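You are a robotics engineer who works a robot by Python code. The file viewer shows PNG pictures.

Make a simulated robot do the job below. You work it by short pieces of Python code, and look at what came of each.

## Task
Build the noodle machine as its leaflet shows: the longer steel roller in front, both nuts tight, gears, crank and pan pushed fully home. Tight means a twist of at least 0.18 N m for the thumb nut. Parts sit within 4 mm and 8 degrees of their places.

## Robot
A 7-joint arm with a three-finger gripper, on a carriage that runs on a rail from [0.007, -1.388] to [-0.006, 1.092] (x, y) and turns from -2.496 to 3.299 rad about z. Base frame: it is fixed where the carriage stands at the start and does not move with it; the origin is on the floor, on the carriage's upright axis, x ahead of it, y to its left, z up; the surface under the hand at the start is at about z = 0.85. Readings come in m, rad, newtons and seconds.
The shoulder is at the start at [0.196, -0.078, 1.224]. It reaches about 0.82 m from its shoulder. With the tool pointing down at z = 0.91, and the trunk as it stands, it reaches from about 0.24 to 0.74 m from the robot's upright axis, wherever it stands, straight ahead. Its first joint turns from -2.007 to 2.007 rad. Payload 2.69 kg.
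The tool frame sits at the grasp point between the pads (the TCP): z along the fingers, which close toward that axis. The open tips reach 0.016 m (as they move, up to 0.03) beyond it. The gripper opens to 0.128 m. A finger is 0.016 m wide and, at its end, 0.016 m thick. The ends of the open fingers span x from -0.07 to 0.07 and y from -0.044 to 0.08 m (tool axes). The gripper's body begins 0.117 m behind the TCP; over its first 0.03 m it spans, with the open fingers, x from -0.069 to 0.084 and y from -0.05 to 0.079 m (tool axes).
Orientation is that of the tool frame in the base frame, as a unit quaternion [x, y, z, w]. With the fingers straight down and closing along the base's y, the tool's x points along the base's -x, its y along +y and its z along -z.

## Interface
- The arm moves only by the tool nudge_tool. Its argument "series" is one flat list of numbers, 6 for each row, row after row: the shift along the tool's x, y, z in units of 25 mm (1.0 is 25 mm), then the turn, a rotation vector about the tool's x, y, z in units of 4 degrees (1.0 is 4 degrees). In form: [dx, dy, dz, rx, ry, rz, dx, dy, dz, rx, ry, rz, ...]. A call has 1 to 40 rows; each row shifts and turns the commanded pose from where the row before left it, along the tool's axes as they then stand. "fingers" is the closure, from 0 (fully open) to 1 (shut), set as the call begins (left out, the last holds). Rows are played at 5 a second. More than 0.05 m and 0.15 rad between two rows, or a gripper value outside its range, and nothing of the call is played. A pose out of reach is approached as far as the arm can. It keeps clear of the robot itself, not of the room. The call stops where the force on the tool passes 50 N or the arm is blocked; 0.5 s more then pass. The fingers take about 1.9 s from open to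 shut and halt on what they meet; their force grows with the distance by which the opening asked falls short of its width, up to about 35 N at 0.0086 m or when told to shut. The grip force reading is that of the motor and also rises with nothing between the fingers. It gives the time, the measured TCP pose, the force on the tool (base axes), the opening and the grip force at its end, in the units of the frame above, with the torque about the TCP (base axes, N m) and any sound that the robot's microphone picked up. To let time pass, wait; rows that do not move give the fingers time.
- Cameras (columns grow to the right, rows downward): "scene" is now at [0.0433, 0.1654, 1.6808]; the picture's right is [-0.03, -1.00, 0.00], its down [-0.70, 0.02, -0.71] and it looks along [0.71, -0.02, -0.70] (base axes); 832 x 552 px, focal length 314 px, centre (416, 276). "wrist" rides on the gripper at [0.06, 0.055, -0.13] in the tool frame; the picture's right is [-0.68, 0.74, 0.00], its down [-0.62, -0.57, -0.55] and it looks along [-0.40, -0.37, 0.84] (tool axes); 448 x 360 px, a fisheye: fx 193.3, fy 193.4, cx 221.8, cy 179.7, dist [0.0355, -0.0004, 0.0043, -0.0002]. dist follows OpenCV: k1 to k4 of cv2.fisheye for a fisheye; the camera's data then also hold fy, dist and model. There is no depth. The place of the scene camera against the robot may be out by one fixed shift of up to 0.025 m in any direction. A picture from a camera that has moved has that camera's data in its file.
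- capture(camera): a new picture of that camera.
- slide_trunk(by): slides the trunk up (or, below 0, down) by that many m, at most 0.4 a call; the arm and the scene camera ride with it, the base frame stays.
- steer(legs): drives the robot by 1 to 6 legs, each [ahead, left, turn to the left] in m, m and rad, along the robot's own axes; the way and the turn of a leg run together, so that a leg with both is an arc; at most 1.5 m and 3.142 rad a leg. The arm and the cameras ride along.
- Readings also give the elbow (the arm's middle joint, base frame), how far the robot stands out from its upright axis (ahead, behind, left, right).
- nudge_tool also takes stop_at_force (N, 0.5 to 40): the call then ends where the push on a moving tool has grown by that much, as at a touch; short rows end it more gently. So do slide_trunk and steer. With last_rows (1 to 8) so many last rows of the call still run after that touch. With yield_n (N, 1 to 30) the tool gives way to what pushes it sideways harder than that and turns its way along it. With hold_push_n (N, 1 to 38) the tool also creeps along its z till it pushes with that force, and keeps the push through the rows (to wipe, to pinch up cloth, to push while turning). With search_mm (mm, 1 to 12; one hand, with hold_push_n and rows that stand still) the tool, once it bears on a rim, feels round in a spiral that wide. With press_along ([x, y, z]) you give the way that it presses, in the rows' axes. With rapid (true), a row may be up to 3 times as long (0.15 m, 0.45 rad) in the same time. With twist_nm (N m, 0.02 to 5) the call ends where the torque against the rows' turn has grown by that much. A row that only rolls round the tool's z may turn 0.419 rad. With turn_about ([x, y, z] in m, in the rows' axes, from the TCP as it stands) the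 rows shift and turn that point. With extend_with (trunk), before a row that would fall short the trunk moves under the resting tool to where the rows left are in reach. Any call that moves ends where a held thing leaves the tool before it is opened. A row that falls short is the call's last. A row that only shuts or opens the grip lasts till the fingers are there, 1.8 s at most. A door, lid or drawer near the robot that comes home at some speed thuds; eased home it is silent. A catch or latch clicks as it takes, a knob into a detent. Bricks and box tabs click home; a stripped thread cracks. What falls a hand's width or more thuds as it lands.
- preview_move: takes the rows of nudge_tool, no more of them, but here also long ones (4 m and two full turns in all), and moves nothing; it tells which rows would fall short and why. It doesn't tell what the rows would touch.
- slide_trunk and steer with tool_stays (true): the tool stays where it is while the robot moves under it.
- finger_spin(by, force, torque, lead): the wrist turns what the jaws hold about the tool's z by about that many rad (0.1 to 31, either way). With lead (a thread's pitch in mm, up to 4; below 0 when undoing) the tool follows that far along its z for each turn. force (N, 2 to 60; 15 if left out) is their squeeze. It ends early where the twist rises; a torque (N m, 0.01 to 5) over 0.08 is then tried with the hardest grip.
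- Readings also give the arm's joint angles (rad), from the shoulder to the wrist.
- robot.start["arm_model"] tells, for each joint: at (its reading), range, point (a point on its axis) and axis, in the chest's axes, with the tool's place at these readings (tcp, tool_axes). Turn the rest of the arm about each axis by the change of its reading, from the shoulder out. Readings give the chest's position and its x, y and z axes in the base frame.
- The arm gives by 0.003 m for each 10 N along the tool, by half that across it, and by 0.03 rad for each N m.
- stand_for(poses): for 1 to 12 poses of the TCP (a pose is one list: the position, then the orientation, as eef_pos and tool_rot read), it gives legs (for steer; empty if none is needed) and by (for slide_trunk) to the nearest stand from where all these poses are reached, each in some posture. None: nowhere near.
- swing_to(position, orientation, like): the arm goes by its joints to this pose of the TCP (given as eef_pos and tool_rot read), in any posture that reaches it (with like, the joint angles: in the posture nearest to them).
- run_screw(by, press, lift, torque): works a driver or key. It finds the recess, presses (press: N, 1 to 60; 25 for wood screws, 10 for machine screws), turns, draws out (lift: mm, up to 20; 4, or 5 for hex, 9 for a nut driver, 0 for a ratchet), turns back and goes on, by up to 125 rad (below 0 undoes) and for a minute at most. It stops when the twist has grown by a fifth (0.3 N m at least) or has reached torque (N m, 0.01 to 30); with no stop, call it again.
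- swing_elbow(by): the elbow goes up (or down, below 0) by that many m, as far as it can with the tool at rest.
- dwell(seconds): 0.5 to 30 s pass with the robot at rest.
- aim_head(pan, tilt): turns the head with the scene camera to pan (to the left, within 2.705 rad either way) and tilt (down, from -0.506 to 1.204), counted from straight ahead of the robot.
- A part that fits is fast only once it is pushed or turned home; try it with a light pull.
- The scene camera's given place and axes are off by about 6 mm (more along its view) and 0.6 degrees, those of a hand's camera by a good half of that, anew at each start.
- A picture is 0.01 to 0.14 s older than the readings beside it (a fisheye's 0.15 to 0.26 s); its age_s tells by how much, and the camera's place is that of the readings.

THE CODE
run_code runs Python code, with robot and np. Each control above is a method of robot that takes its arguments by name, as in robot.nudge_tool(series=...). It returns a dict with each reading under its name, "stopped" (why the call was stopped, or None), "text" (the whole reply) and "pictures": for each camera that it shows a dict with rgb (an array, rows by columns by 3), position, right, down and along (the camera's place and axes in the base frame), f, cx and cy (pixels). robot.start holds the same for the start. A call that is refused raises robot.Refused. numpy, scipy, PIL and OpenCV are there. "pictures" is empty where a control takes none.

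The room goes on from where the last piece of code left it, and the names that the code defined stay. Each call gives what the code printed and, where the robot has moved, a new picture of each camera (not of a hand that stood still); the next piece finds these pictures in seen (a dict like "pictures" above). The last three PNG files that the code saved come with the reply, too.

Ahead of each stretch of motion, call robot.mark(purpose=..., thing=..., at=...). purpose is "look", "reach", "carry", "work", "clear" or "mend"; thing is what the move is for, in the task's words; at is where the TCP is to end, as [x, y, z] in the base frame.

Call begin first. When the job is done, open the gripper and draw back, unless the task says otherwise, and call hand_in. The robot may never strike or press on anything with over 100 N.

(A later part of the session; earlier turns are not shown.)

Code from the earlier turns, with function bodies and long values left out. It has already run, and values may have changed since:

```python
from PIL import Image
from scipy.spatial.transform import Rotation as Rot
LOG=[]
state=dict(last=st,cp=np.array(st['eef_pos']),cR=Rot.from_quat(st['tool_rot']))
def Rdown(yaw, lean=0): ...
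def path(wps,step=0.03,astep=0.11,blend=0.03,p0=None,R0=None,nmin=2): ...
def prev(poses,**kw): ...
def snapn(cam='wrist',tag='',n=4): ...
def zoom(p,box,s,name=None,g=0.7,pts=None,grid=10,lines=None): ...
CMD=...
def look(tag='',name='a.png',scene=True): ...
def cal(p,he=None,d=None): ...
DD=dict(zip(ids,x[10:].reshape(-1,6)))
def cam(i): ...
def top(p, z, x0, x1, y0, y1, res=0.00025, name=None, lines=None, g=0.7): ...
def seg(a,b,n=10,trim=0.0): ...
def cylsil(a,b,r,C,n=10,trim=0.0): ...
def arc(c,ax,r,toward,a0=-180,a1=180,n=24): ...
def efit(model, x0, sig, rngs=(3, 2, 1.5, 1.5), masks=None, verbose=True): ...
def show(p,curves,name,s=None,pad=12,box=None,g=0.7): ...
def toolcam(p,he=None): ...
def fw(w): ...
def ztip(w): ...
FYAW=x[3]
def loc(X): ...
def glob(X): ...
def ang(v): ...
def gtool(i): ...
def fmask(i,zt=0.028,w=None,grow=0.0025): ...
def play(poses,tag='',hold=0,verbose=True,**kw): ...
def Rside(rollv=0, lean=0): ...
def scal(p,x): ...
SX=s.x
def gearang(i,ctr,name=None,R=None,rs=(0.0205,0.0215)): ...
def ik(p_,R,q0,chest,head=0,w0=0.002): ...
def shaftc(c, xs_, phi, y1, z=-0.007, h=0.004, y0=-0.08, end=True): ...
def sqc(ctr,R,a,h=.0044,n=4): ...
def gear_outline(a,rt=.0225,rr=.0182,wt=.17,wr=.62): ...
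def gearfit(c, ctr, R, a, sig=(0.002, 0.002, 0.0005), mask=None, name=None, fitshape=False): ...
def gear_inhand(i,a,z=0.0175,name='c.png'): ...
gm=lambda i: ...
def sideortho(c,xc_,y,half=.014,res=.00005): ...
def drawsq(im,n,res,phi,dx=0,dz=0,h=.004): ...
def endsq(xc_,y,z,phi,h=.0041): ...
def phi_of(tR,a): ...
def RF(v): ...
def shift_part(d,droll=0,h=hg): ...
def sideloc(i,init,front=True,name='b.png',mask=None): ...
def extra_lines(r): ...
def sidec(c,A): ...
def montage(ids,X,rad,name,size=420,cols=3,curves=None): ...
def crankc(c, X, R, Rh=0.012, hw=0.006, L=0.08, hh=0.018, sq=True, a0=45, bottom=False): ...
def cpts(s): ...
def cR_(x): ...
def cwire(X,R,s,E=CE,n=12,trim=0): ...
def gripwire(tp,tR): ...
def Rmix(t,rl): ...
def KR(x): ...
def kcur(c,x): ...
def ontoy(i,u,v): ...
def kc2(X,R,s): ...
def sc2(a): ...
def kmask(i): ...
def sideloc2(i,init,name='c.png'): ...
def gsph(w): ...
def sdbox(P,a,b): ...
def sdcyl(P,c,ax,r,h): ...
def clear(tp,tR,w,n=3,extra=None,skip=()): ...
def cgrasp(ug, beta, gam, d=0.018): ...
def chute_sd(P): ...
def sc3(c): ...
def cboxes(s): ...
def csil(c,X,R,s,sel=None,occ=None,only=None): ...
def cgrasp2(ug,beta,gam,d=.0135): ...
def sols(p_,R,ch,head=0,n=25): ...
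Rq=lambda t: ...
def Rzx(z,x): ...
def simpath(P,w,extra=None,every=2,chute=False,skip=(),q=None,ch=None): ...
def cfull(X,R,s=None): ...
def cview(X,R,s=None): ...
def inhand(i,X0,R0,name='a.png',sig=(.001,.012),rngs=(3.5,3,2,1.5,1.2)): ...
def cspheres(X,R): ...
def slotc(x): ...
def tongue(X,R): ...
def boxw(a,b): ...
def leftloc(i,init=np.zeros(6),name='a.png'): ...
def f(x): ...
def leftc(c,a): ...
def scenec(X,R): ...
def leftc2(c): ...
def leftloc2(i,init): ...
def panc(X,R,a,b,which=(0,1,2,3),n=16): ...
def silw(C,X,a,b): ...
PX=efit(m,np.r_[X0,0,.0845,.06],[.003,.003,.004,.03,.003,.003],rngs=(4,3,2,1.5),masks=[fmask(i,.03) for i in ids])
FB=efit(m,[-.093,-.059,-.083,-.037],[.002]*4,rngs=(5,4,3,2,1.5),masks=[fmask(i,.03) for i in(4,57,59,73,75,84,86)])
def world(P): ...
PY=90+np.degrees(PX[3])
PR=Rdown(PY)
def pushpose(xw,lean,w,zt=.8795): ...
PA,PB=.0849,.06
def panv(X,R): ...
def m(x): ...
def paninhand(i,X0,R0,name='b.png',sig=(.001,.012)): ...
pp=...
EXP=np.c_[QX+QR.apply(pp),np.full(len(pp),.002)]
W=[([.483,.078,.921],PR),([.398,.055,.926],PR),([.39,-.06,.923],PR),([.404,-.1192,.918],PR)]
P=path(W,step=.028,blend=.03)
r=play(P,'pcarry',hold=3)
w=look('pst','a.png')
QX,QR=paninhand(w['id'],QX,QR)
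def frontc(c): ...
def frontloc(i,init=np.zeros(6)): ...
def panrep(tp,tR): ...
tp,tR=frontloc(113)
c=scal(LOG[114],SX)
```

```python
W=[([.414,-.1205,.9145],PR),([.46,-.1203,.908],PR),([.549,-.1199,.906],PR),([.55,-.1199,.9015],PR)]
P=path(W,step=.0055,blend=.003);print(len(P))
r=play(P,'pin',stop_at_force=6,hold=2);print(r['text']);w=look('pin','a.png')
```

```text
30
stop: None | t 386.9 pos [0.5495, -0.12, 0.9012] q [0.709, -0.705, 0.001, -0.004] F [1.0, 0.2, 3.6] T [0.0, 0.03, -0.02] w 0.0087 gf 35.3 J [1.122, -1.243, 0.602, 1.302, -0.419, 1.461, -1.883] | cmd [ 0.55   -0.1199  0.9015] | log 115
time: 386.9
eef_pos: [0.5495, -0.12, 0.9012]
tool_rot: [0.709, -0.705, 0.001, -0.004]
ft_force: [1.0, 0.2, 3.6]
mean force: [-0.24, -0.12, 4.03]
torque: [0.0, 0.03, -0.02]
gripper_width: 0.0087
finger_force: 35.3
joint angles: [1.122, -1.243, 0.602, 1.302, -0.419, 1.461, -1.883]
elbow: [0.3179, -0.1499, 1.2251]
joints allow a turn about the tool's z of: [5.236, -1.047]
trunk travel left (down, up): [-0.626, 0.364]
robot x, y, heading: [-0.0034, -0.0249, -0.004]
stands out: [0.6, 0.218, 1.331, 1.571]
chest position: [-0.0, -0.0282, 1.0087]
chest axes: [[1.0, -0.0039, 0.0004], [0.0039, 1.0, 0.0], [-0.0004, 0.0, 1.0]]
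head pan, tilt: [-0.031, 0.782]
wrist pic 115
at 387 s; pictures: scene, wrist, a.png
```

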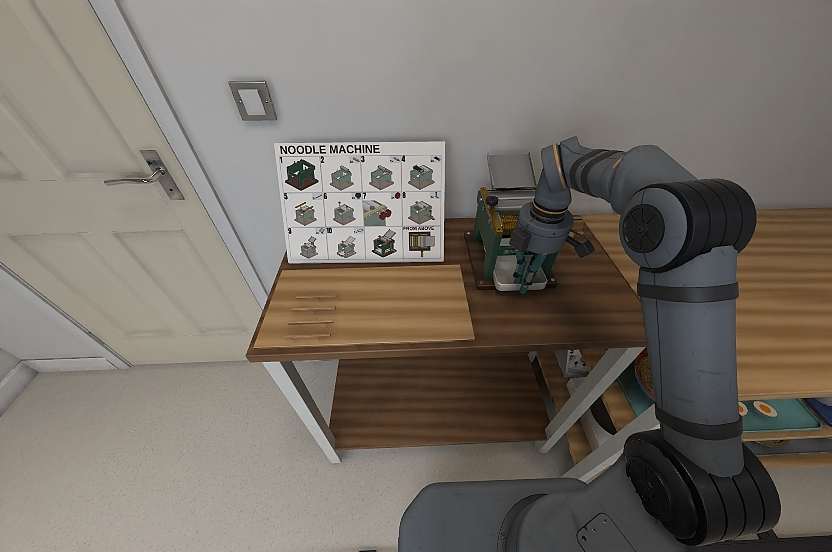

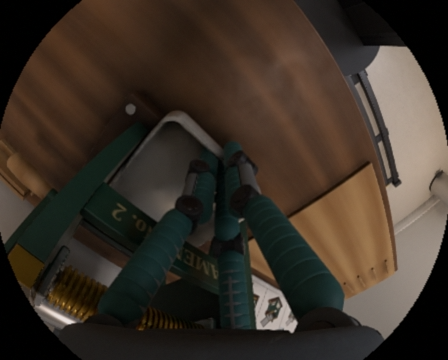

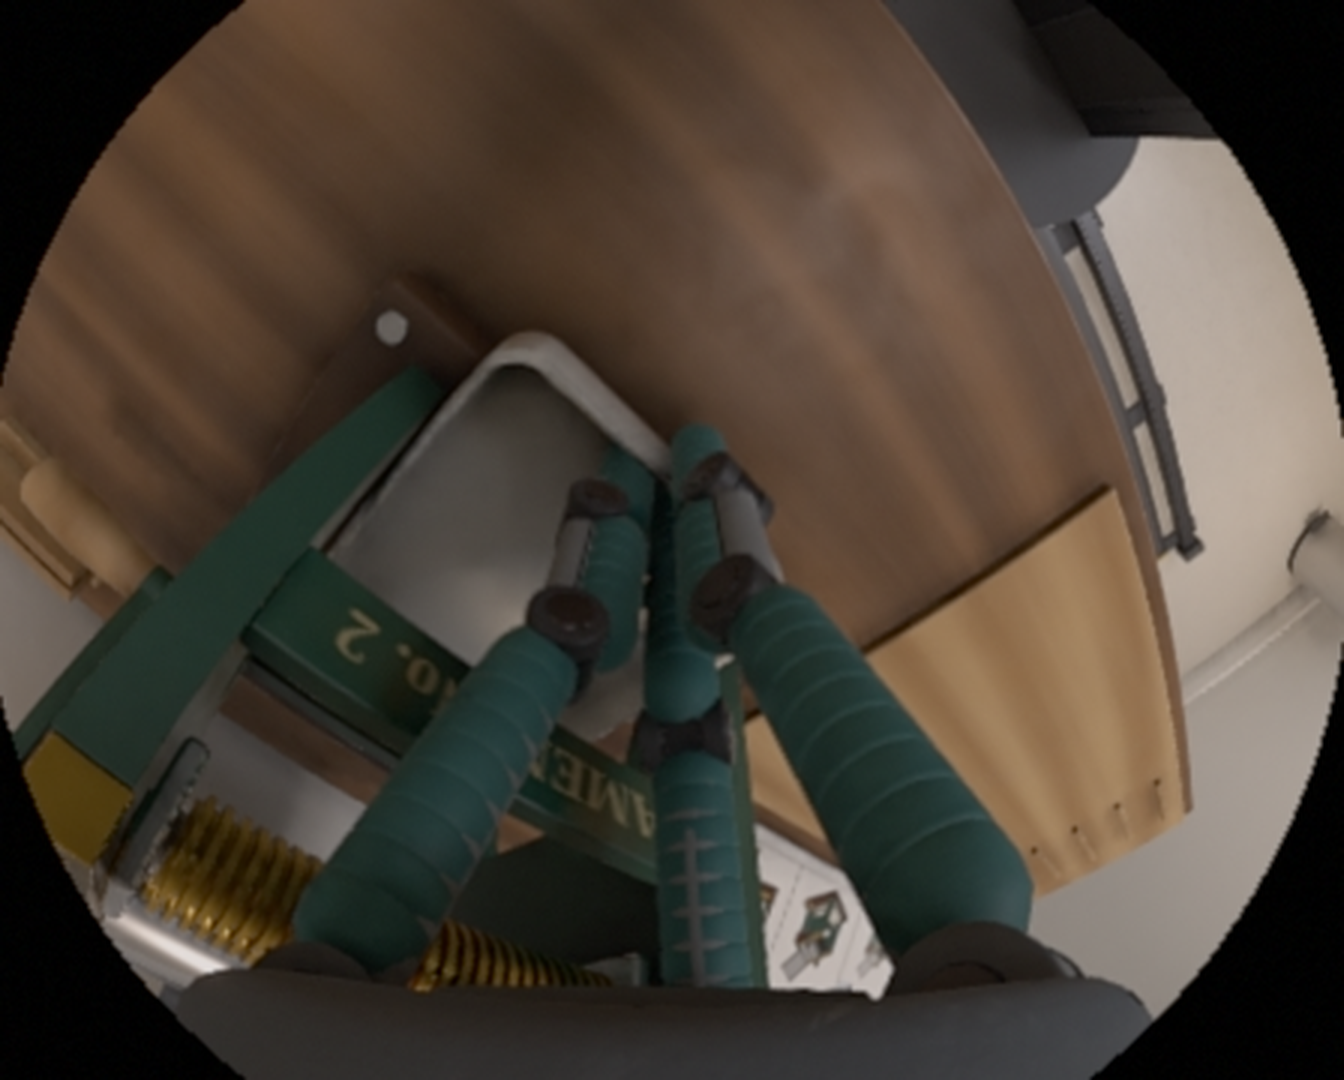

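```python
tp,tR=frontloc(115,DD[113]*.4);panrep(tp,tR)
def pushpose(xw,lean,w=.028,zt=.88):
    R=Rdown(PY,lean);c=np.array([0,w/2+.008,ztip(w)-.005]);l=np.radians(lean)
    return np.array([xw-.005-.003*np.cos(l),-.1199,zt])-R.apply(c),R
xw=.5453
P=[(state['cp']+[0,0,.002],PR)]+[pushpose(xw-g_,l) for g_,l in[(.009,1),(.008,5),(.007,11),(.006,18),(.005,25),(.004,31),(.003,35)]]
for p_,R in P:
    S,nf=gsph(.028);Q=p_+R.apply(S[:,:3]);d=sdbox(Q,(xw,-.18,.867),(xw+.003,-.06,.894))-S[:,3]
    print(p_,clear(p_,R,.028,2),'inner',round(1000*d[S[:,1]<0].min(),1),'outer',round(1000*d[S[:,1]>0].min(),1),'floor',round(1000*(Q[:,2]-S[:,3]-.87)[S[:,1]<0].min(),1))
PP=[pushpose(x_,35) for x_ in np.r_[np.arange(xw+.001,.569,.0045),np.arange(.571,.5865,.002)]]
simpath(P+PP,.028,every=4);r=prev(P+PP)
```

```text
fit [0.00155, 0.00045, -0.00167, 0.00449, -0.00087, -0.00134] sd [0.00043, 0.00038, 0.00027, 0.00153, 0.00367, 0.00366] med px 0.13 n 57
true-cmd [ 0.0014  0.0011 -0.0001] [ 0.474  -0.4046  0.1401]
rear [ 0.0393 -0.0006 -0.1133]
front [-0.1305 -0.0003 -0.1152]
tilt [-0.007  -0.6368 -0.1263]
[ 0.55   -0.1199  0.9035] [('base', 7.6, 'f'), ('frontbar', 10.4, 'f')] inner 4.1 outer 8.8 floor 3.8
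[ 0.5499 -0.1198  0.9046] [('base', 8.9, 'f'), ('frontbar', 11.9, 'f')] inner 4.2 outer 8.6 floor 5.1
[ 0.5491 -0.1198  0.9061] [('base', 11.4, 'f'), ('frontbar', 16.3, 'f')] inner 4.3 outer 7.8 floor 7.4
[ 0.5473 -0.1198  0.908 ] [('base', 14.7, 'f'), ('frontbar', 21.6, 'f')] inner 4.1 outer 6.7 floor 10.4
[ 0.5449 -0.1198  0.9098] [('base', 18.4, 'f'), ('table', 23.6, 'f')] inner 4.1 outer 5.5 floor 13.7
[ 0.5423 -0.1198  0.9113] [('base', 22.0, 'f'), ('table', 23.1, 'f')] inner 4.3 outer 4.3 floor 17.0
[ 0.5401 -0.1198  0.9121] [('table', 22.7, 'f'), ('base', 24.5, 'f')] inner 4.8 outer 3.3 floor 19.7
[ 0.539  -0.1198  0.9125] [('table', 22.5, 'f'), ('base', 26.1, 'f')] inner 5.4 outer 2.2 floor 21.4
0 [ 0.55   -0.1199  0.9035] [ 1.12 -1.23  0.6   1.3  -0.43  1.47 -1.89]  [('base', 7.6, 'f'), ('frontbar', 10.4, 'f')] 
4 [ 0.5449 -0.1198  0.9098] [ 1.43 -1.6   0.46  1.58 -0.32  0.92 -1.61]  [('base', 18.4, 'f'), ('table', 23.6, 'f')] 
8 [ 0.543  -0.1198  0.9125] [ 1.76 -1.93  0.43  1.8  -0.41  0.38 -1.22]  [('table', 22.5, 'f'), ('base', 25.0, 'f')] 
12 [ 0.561  -0.1198  0.9125] [ 1.71 -1.88  0.46  1.75 -0.4   0.41 -1.25]  [('base', 12.1, 'f'), ('frontbar', 17.8, 'f')] 
16 [ 0.5717 -0.1198  0.9125] [ 1.68 -1.85  0.48  1.71 -0.39  0.42 -1.27]  [('base', 6.4, 'f'), ('frontbar', 9.0, 'f')] 
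20 [ 0.5797 -0.1198  0.9125] [ 1.65 -1.83  0.49  1.69 -0.38  0.43 -1.29]  [('frontbar', 2.5, 'f'), ('base', 5.5, 'f')] 
21 [ 0.5817 -0.1198  0.9125] [ 1.65 -1.82  0.49  1.68 -0.38  0.44 -1.29]  [('frontbar', 0.9, 'f'), ('base', 5.5, 'f')] 
every row is in reach
at 387 s; pictures: scene, wrist, a.png
```

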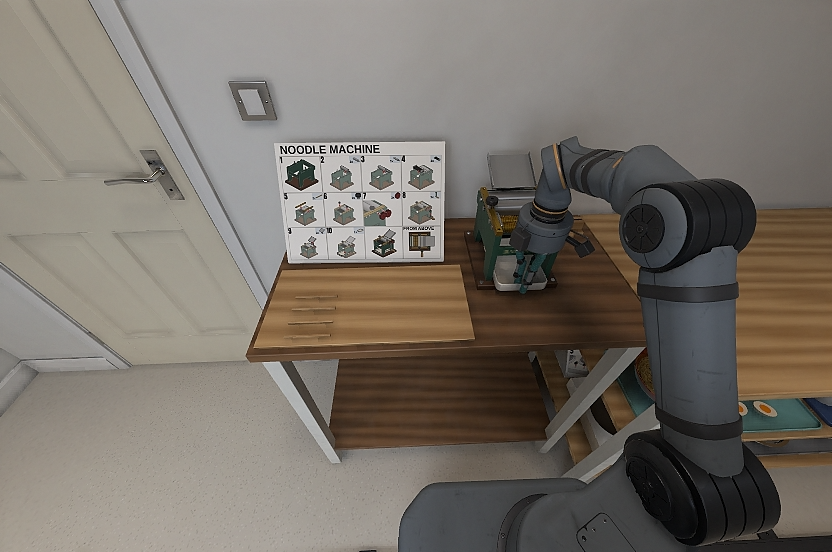

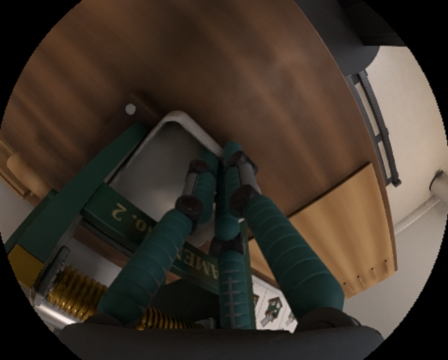

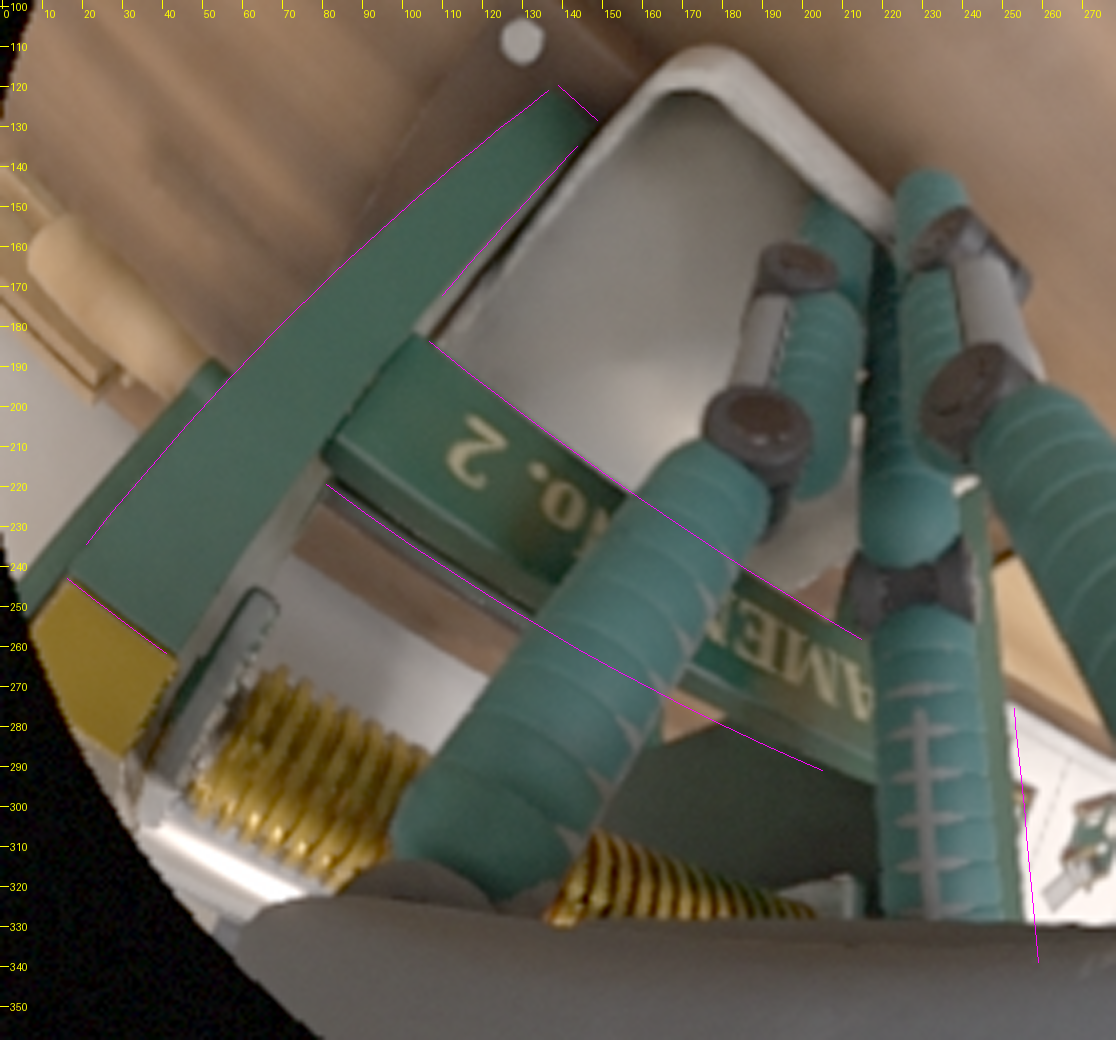

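```python
robot.mark(purpose='work',thing='pan',at=[0.572,-0.12,0.9125])
r=play([],'prel',hold=2,fingers=fw(0.028))
if r['gripper_width']>0.025:
    r=play(P[1:]+PP,'ppush',stop_at_force=8);print(r['text']);w=look('phome','a.png')
```

```text
stop: None | t 388.2 pos [0.5493, -0.1199, 0.9012] q [0.709, -0.705, 0.001, -0.004] F [-0.4, 0.4, -0.6] T [0.03, 0.05, -0.01] w 0.0277 gf 0.1 J [1.124, -1.244, 0.6, 1.306, -0.417, 1.457, -1.881] | cmd [ 0.55   -0.1199  0.9015] | log 117
stop: stopped in row 19: the force on the tool changed by as much as was asked; the commanded pose now lies on the row's line, as far along as the tool got | t 392.4 pos [0.5686, -0.1193, 0.911] q [0.676, -0.675, 0.212, -0.207] F [-2.8, -1.9, 0.1] T [-0.03, 0.09, -0.02] w 0.0278 gf 1.3 J [1.625, -1.813, 0.452, 1.752, -0.415, 0.419, -1.237] | cmd [ 0.5686 -0.1198  0.9125] | log 117
time: 392.4
eef_pos: [0.5686, -0.1193, 0.911]
tool_rot: [0.676, -0.675, 0.212, -0.207]
ft_force: [-2.8, -1.9, 0.1]
torque: [-0.03, 0.09, -0.02]
gripper_width: 0.0278
finger_force: 1.3
joint angles: [1.625, -1.813, 0.452, 1.752, -0.415, 0.419, -1.237]
elbow: [0.2029, -0.1567, 1.2501]
joints allow a turn about the tool's z of: [1.047, -1.92]
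trunk travel left (down, up): [-0.626, 0.364]
robot x, y, heading: [-0.0034, -0.0249, -0.004]
stands out: [0.604, 0.219, 1.331, 1.571]
chest position: [0.0002, -0.0283, 1.0086]
chest axes: [[1.0, -0.0038, 0.0002], [0.0038, 1.0, 0.0001], [-0.0002, -0.0001, 1.0]]
head pan, tilt: [-0.031, 0.782]
stopped in row 19: the force on the tool changed by as much as was asked; the commanded pose now lies on the row's line, as far along as the tool got
wrist pic 117
at 392 s; pictures: scene, wrist, a.png
```

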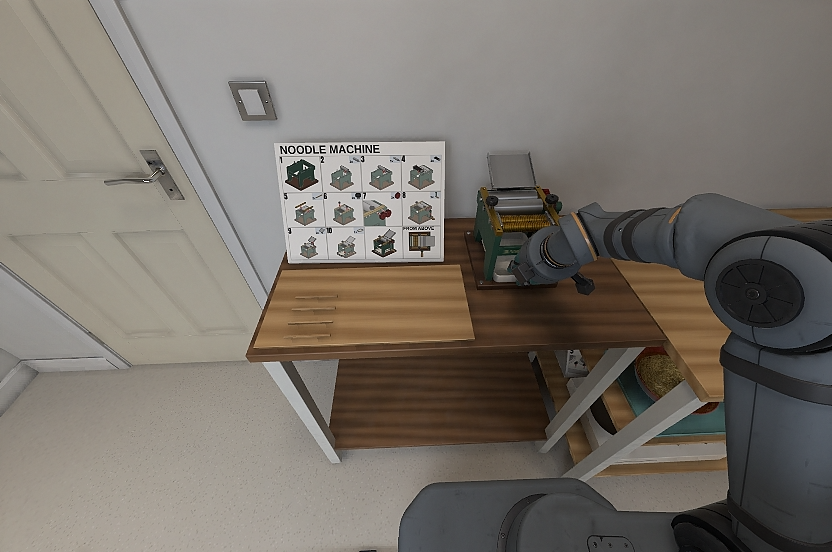

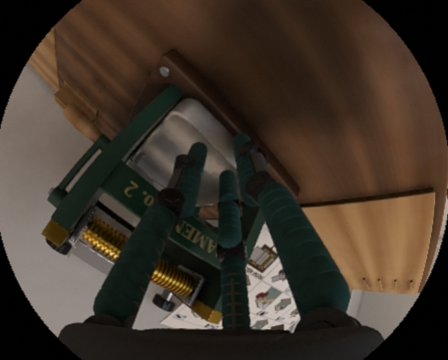

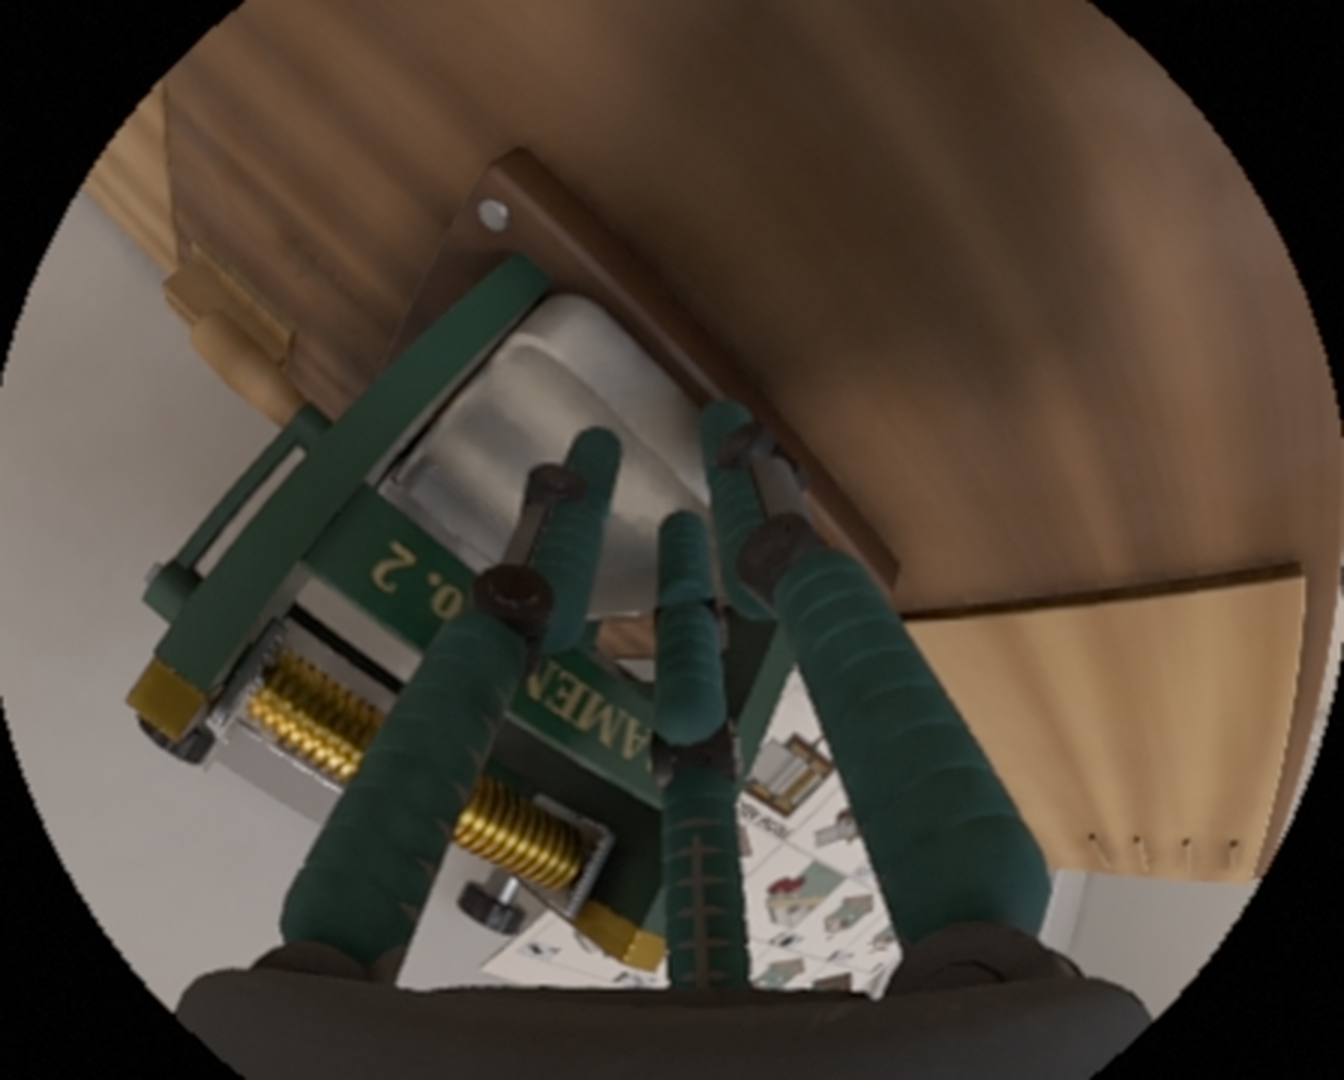

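```python
tp,tR=frontloc(117,DD[115]*.5);print(clear(tp,tR,.028))
c=cam(117)
def m(x):
    R=Rot.from_euler('z',FYAW+x[2]);X=glob([x[0],x[1],-.114]);return [(c,[X+R.apply(seg((-PA+.016,-PB,0),(.04,-PB,0),20)),X+R.apply(seg((-PA+.0033,-PB+.016,0),(-PA+.0033,.0,0),16)),X+R.apply(seg((0,PB,0),(.07,PB,0),10))])]
x=efit(m,[-.019,0,0],[.003,.002,.01],masks=[fmask(117,.03)])
show(c,panc(glob([x[0],x[1],-.114]),Rot.from_euler('z',FYAW+x[2]),PA,PB)+[glob(seg((x[0]-PA,-.045,-.138),(x[0]-PA,.045,-.138)))],'b.png',g=.7,pad=20);print('pan rear',x[0]+PA)
top(cam(4),.867,.72,.78,-.19,-.05,name='c.png',res=.00012,lines=[glob(seg((x[0]+PA,-.03,-.14),(x[0]+PA,0,-.14)))],g=.5)
```

```text
fit [0.00043, 0.00068, -0.00017, 0.00379, -0.00066, -0.00034] sd [0.00042, 0.00051, 0.00055, 0.00128, 0.00352, 0.00375] med px 0.08 n 55
true-cmd [-0.0004  0.0015 -0.0018] [ 0.0516  0.5277 -0.2241]
[('base', 6.7, 'f'), ('frontbar', 12.5, 'f'), ('table', 20.8, 'f')]
fit [-0.02072, -0.00028, -0.01284] sd [0.00017, 0.00011, 0.00268] med px 0.17 n 37
pan rear 0.06417975770123151
at 392 s; pictures: a.png, b.png, c.png
```

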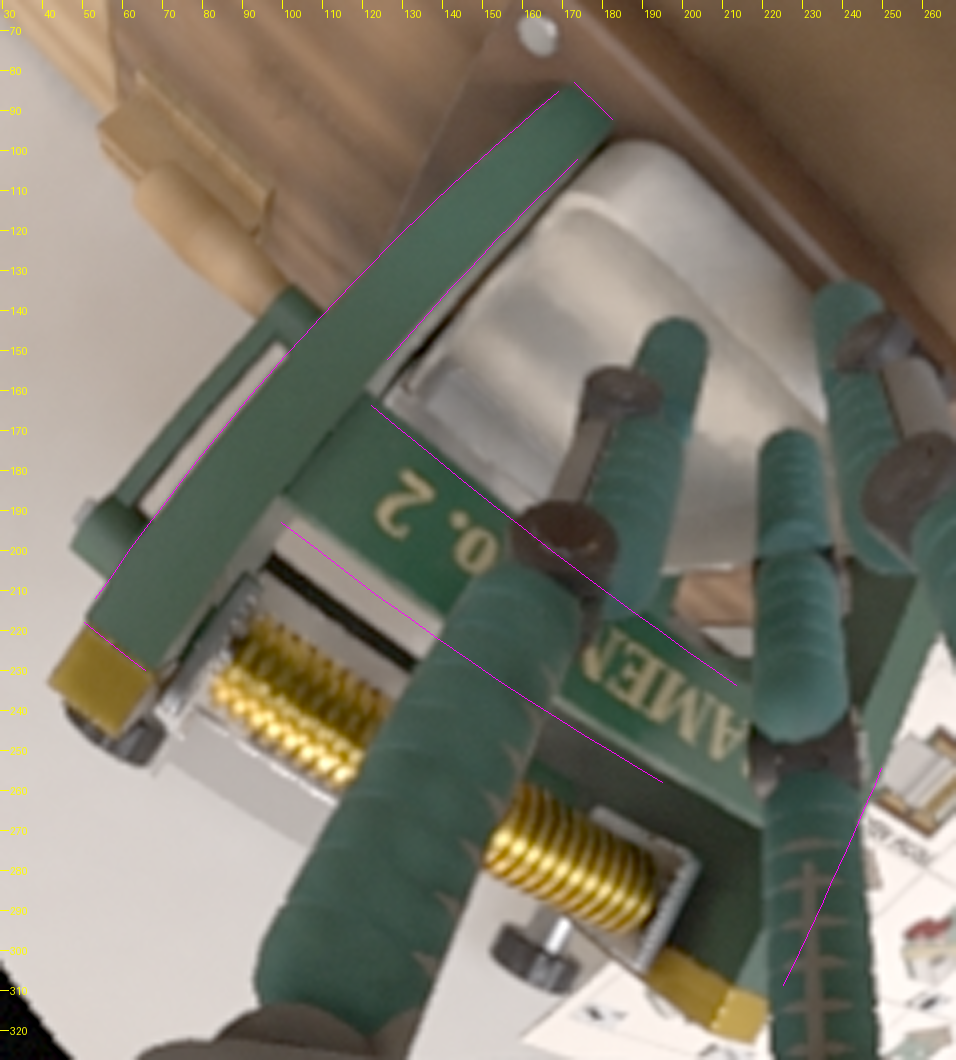

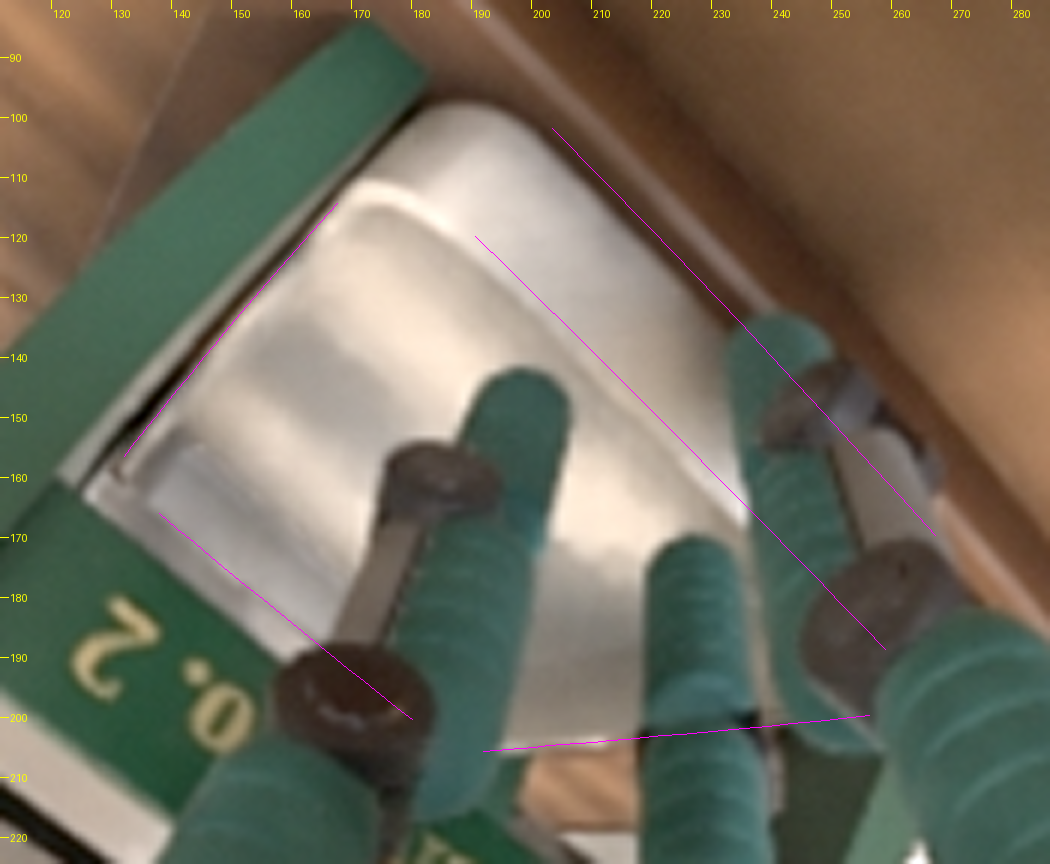

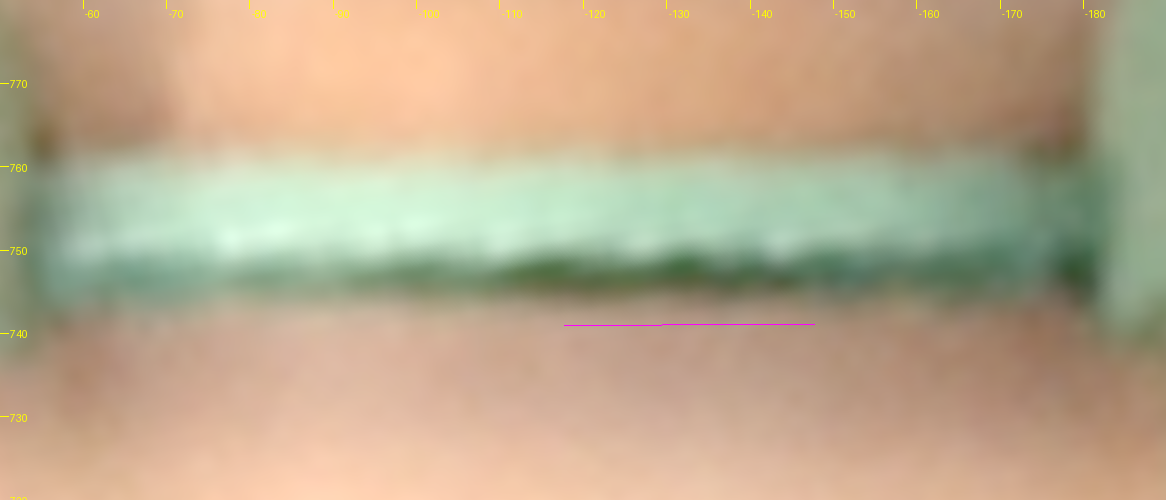

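```python
def botsil(c,X,R,dx,r=.005):
    a=X+R.apply([-PA+dx+r,-.042,-.026+r]);b=X+R.apply([-PA+dx+r,-.012,-.026+r]);q=cylsil(a,b,r,c['position'],12);return [min(q,key=lambda k:(R.inv().apply(k[0]-X))[0])]
for i in(112,113,115): efit(lambda x:[(toolcam(i),botsil(toolcam(i),QX,QR,x[0]))],[.002],[.003],rngs=(3,2,1.5))
Rg=Rot.from_euler('z',FYAW)
for r_ in(.003,.005): 
    d0=efit(lambda x:[(toolcam(113),botsil(toolcam(113),QX,QR,x[0],r_))],[.002],[.003],rngs=(3,2,1.5),verbose=False)[0]
    x=efit(lambda x:[(c,botsil(c,glob([x[0],0,-.114]),Rg,d0,r_))],[-.018],[.003],rngs=(3,2,1.5),verbose=False);print(r_,d0,'rear',x[0]+PA,glob([x[0]+PA,0,0])[0])
top(c,.893,.56,.61,-.19,-.10,name='a.png',res=.0001,g=1.3,lines=[glob(seg((-.0937,-.0766,-.114),(-.0937,-.0628,-.114)))])
top(cam(115),.893,.535,.595,-.19,-.10,name='b.png',res=.0001,g=1,lines=[glob(seg((-.0937,-.0766,-.114),(-.0937,-.0628,-.114)))])
top(cam(2),.867,.72,.78,-.19,-.05,name='c.png',res=.00015,g=.5)
```

```text
fit [0.0006] sd [9e-05] med px 0.06 n 12
fit [0.00048] sd [0.0001] med px 0.07 n 12
fit [0.00059] sd [9e-05] med px 0.05 n 12
0.003 0.0009983088550686498 rear 0.06717833787702512 0.7439451710002417
0.005 0.0004830198819837082 rear 0.0665028933625981 0.7432697337087159
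at 392 s; pictures: a.png, b.png, c.png
```

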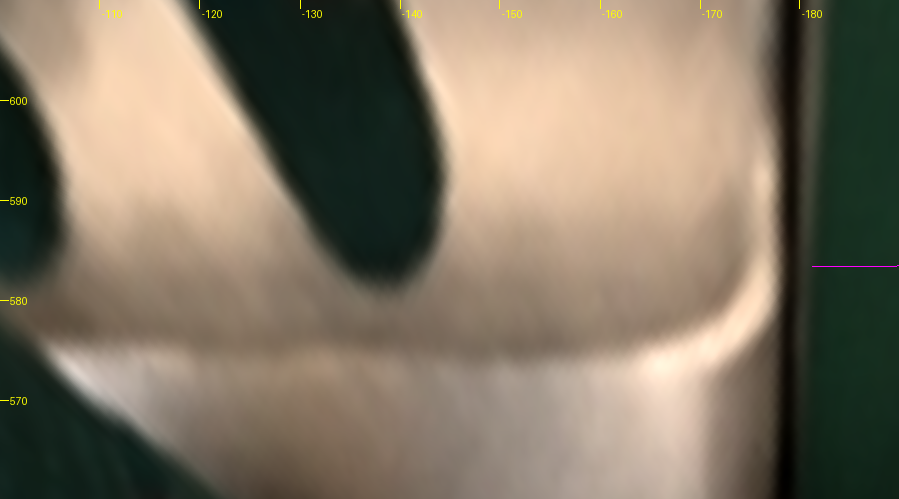

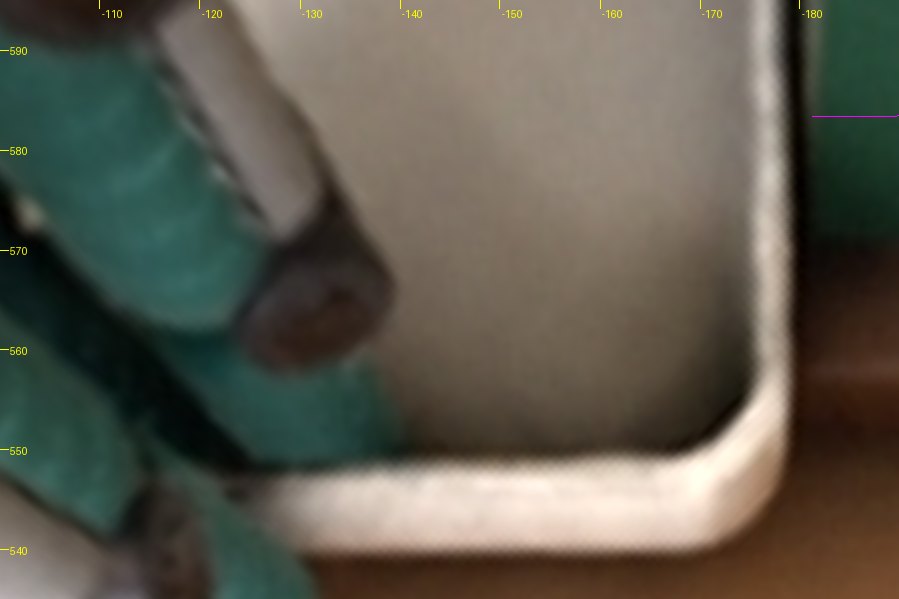

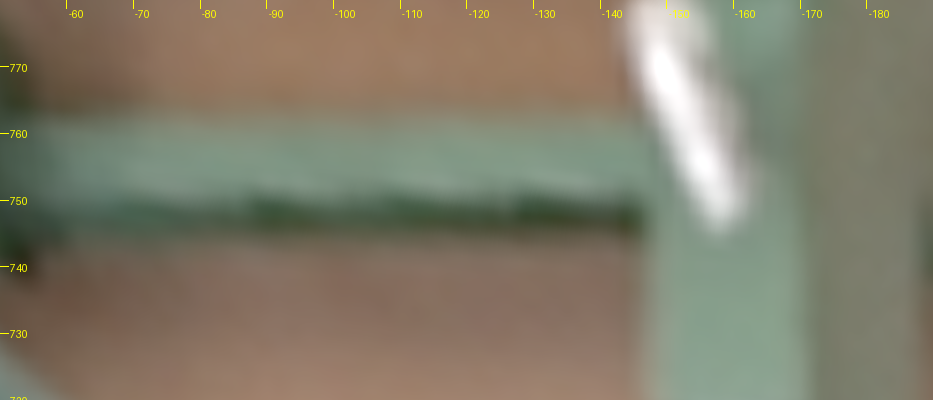

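```python
cl=clear(tp,tR,.05);print(cl)
W=[(state['cp']+state['cR'].apply([0,.001,-.06]),state['cR']),([.47,-.165,1.04],Rdown(PY,32))]
P=path(W,step=.025,blend=.02);simpath(P,.07,every=2);r=prev(P)
if cl[0][1]>4 and 'every row' in r['text']:
    robot.mark(purpose='clear',thing='pan',at=[.47,-.165,1.04])
    r=play(P,'away',hold=2,fingers=fw(.07));w=look('end','a.png')
```

```text
[('base', 7.0, 'f'), ('frontbar', 7.1, 'f'), ('table', 13.9, 'f')]
0 [ 0.5638 -0.1198  0.9191] [ 1.64 -1.82  0.42  1.77 -0.41  0.42 -1.25]  [('frontbar', 1.2, 'f'), ('plateR', 14.0, 'f')] 
2 [ 0.5399 -0.1202  0.9519] [ 1.65 -1.84  0.31  1.81 -0.39  0.51 -1.31]  [('frontbar', 4.4, 'f'), ('plateR', 18.6, 'f')] 
4 [ 0.5119 -0.1351  0.9878] [ 1.65 -1.81  0.18  1.82 -0.34  0.65 -1.47]  [('frontbar', 32.6, 'f'), ('plateR', 32.7, 'f')] 
6 [ 0.484  -0.155   1.0226] [ 1.66 -1.76  0.07  1.8  -0.3   0.83 -1.64]  [('strapR', 58.6, 'f'), ('plateR', 60.2, 'f')] 
8 [ 0.47  -0.165  1.04 ] [ 1.67 -1.74  0.03  1.77 -0.3   0.92 -1.72]  [('strapR', 74.0, 'f'), ('plateR', 78.0, 'f')] 
every row is in reach
stop: None | t 394.7 pos [0.4712, -0.1646, 1.0389] q [0.681, -0.679, 0.196, -0.193] F [0.1, -0.7, 0.6] T [0.04, 0.03, 0.0] w 0.0699 gf 0.0 J [1.611, -1.695, 0.002, 1.799, -0.304, 0.916, -1.705] | cmd [ 0.47  -0.165  1.04 ] | log 119
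wrist pic 119
at 395 s; pictures: scene, wrist, a.png
```

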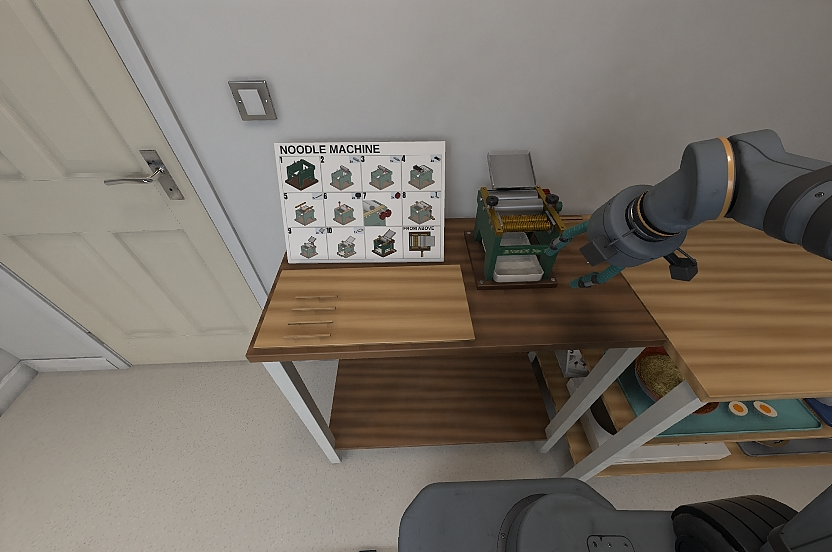

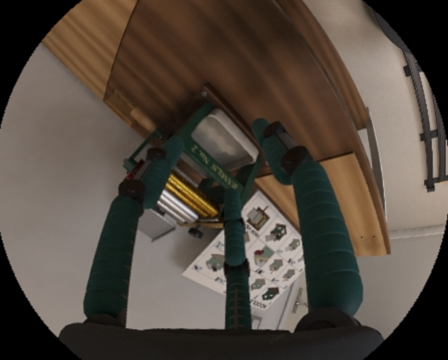

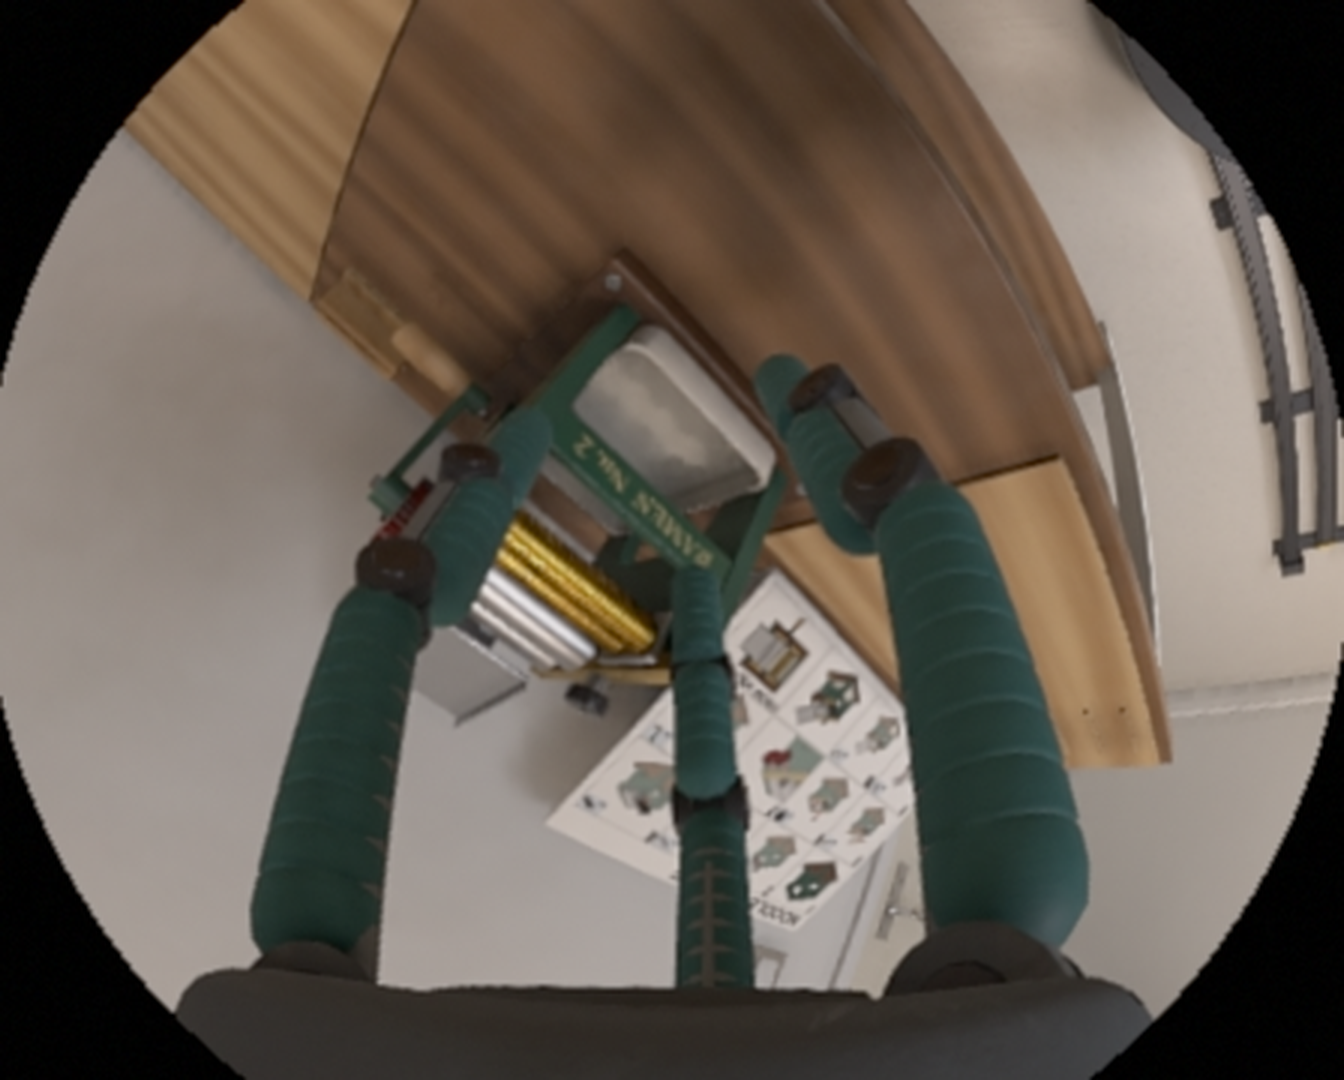

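```python
s=snapn('scene','end',n=6);sc=scal(s,SX)
def parts(c):
    C=loc(c['position']);o=[arc((.0258,y,-.0075),(0,1,0),.012,(1,0,0)) for y in(-.109,)]+[arc((x_,-.091,-.0075),(0,1,0),.022,(1,0,0)) for x_ in(.0258,.067)]+[seg((.0258,-.106,-.0075),(.0258,-.106,-.0925)),seg((.0258,-.106,-.0925),(.0258,-.169,-.0925)),seg((-.0937,-.0766,0),(-.0937,-.0766,-.14))]
    return [glob(k) for k in o]+panc(glob([.0677-PA,0,-.114]),Rg,PA,PB)
A=zoom(s,(460,140,585,300),6,None);B=show(sc,parts(sc),None,s=6,box=(460,140,585,300));M=Image.new('RGB',(1500,960));M.paste(A,(0,0));M.paste(B,(750,0));M.save('a.png')
montage([119,117,113,99,97,94],glob([.03,-.11,-.035]),.085,'b.png',size=520,cols=3,curves=lambda c:parts(c)[:6])
im=zoom(LOG[113],(160,280,225,330),10,None,grid=0,g=1).rotate(180);im2=zoom(LOG[110],(150,252,215,302),10,None,grid=0,g=1).rotate(180);M=Image.new('RGB',(1300,500));M.paste(im,(0,0));M.paste(im2,(650,0));M.save('c.png')
```

```text
at 395 s; pictures: a.png, b.png, c.png
```

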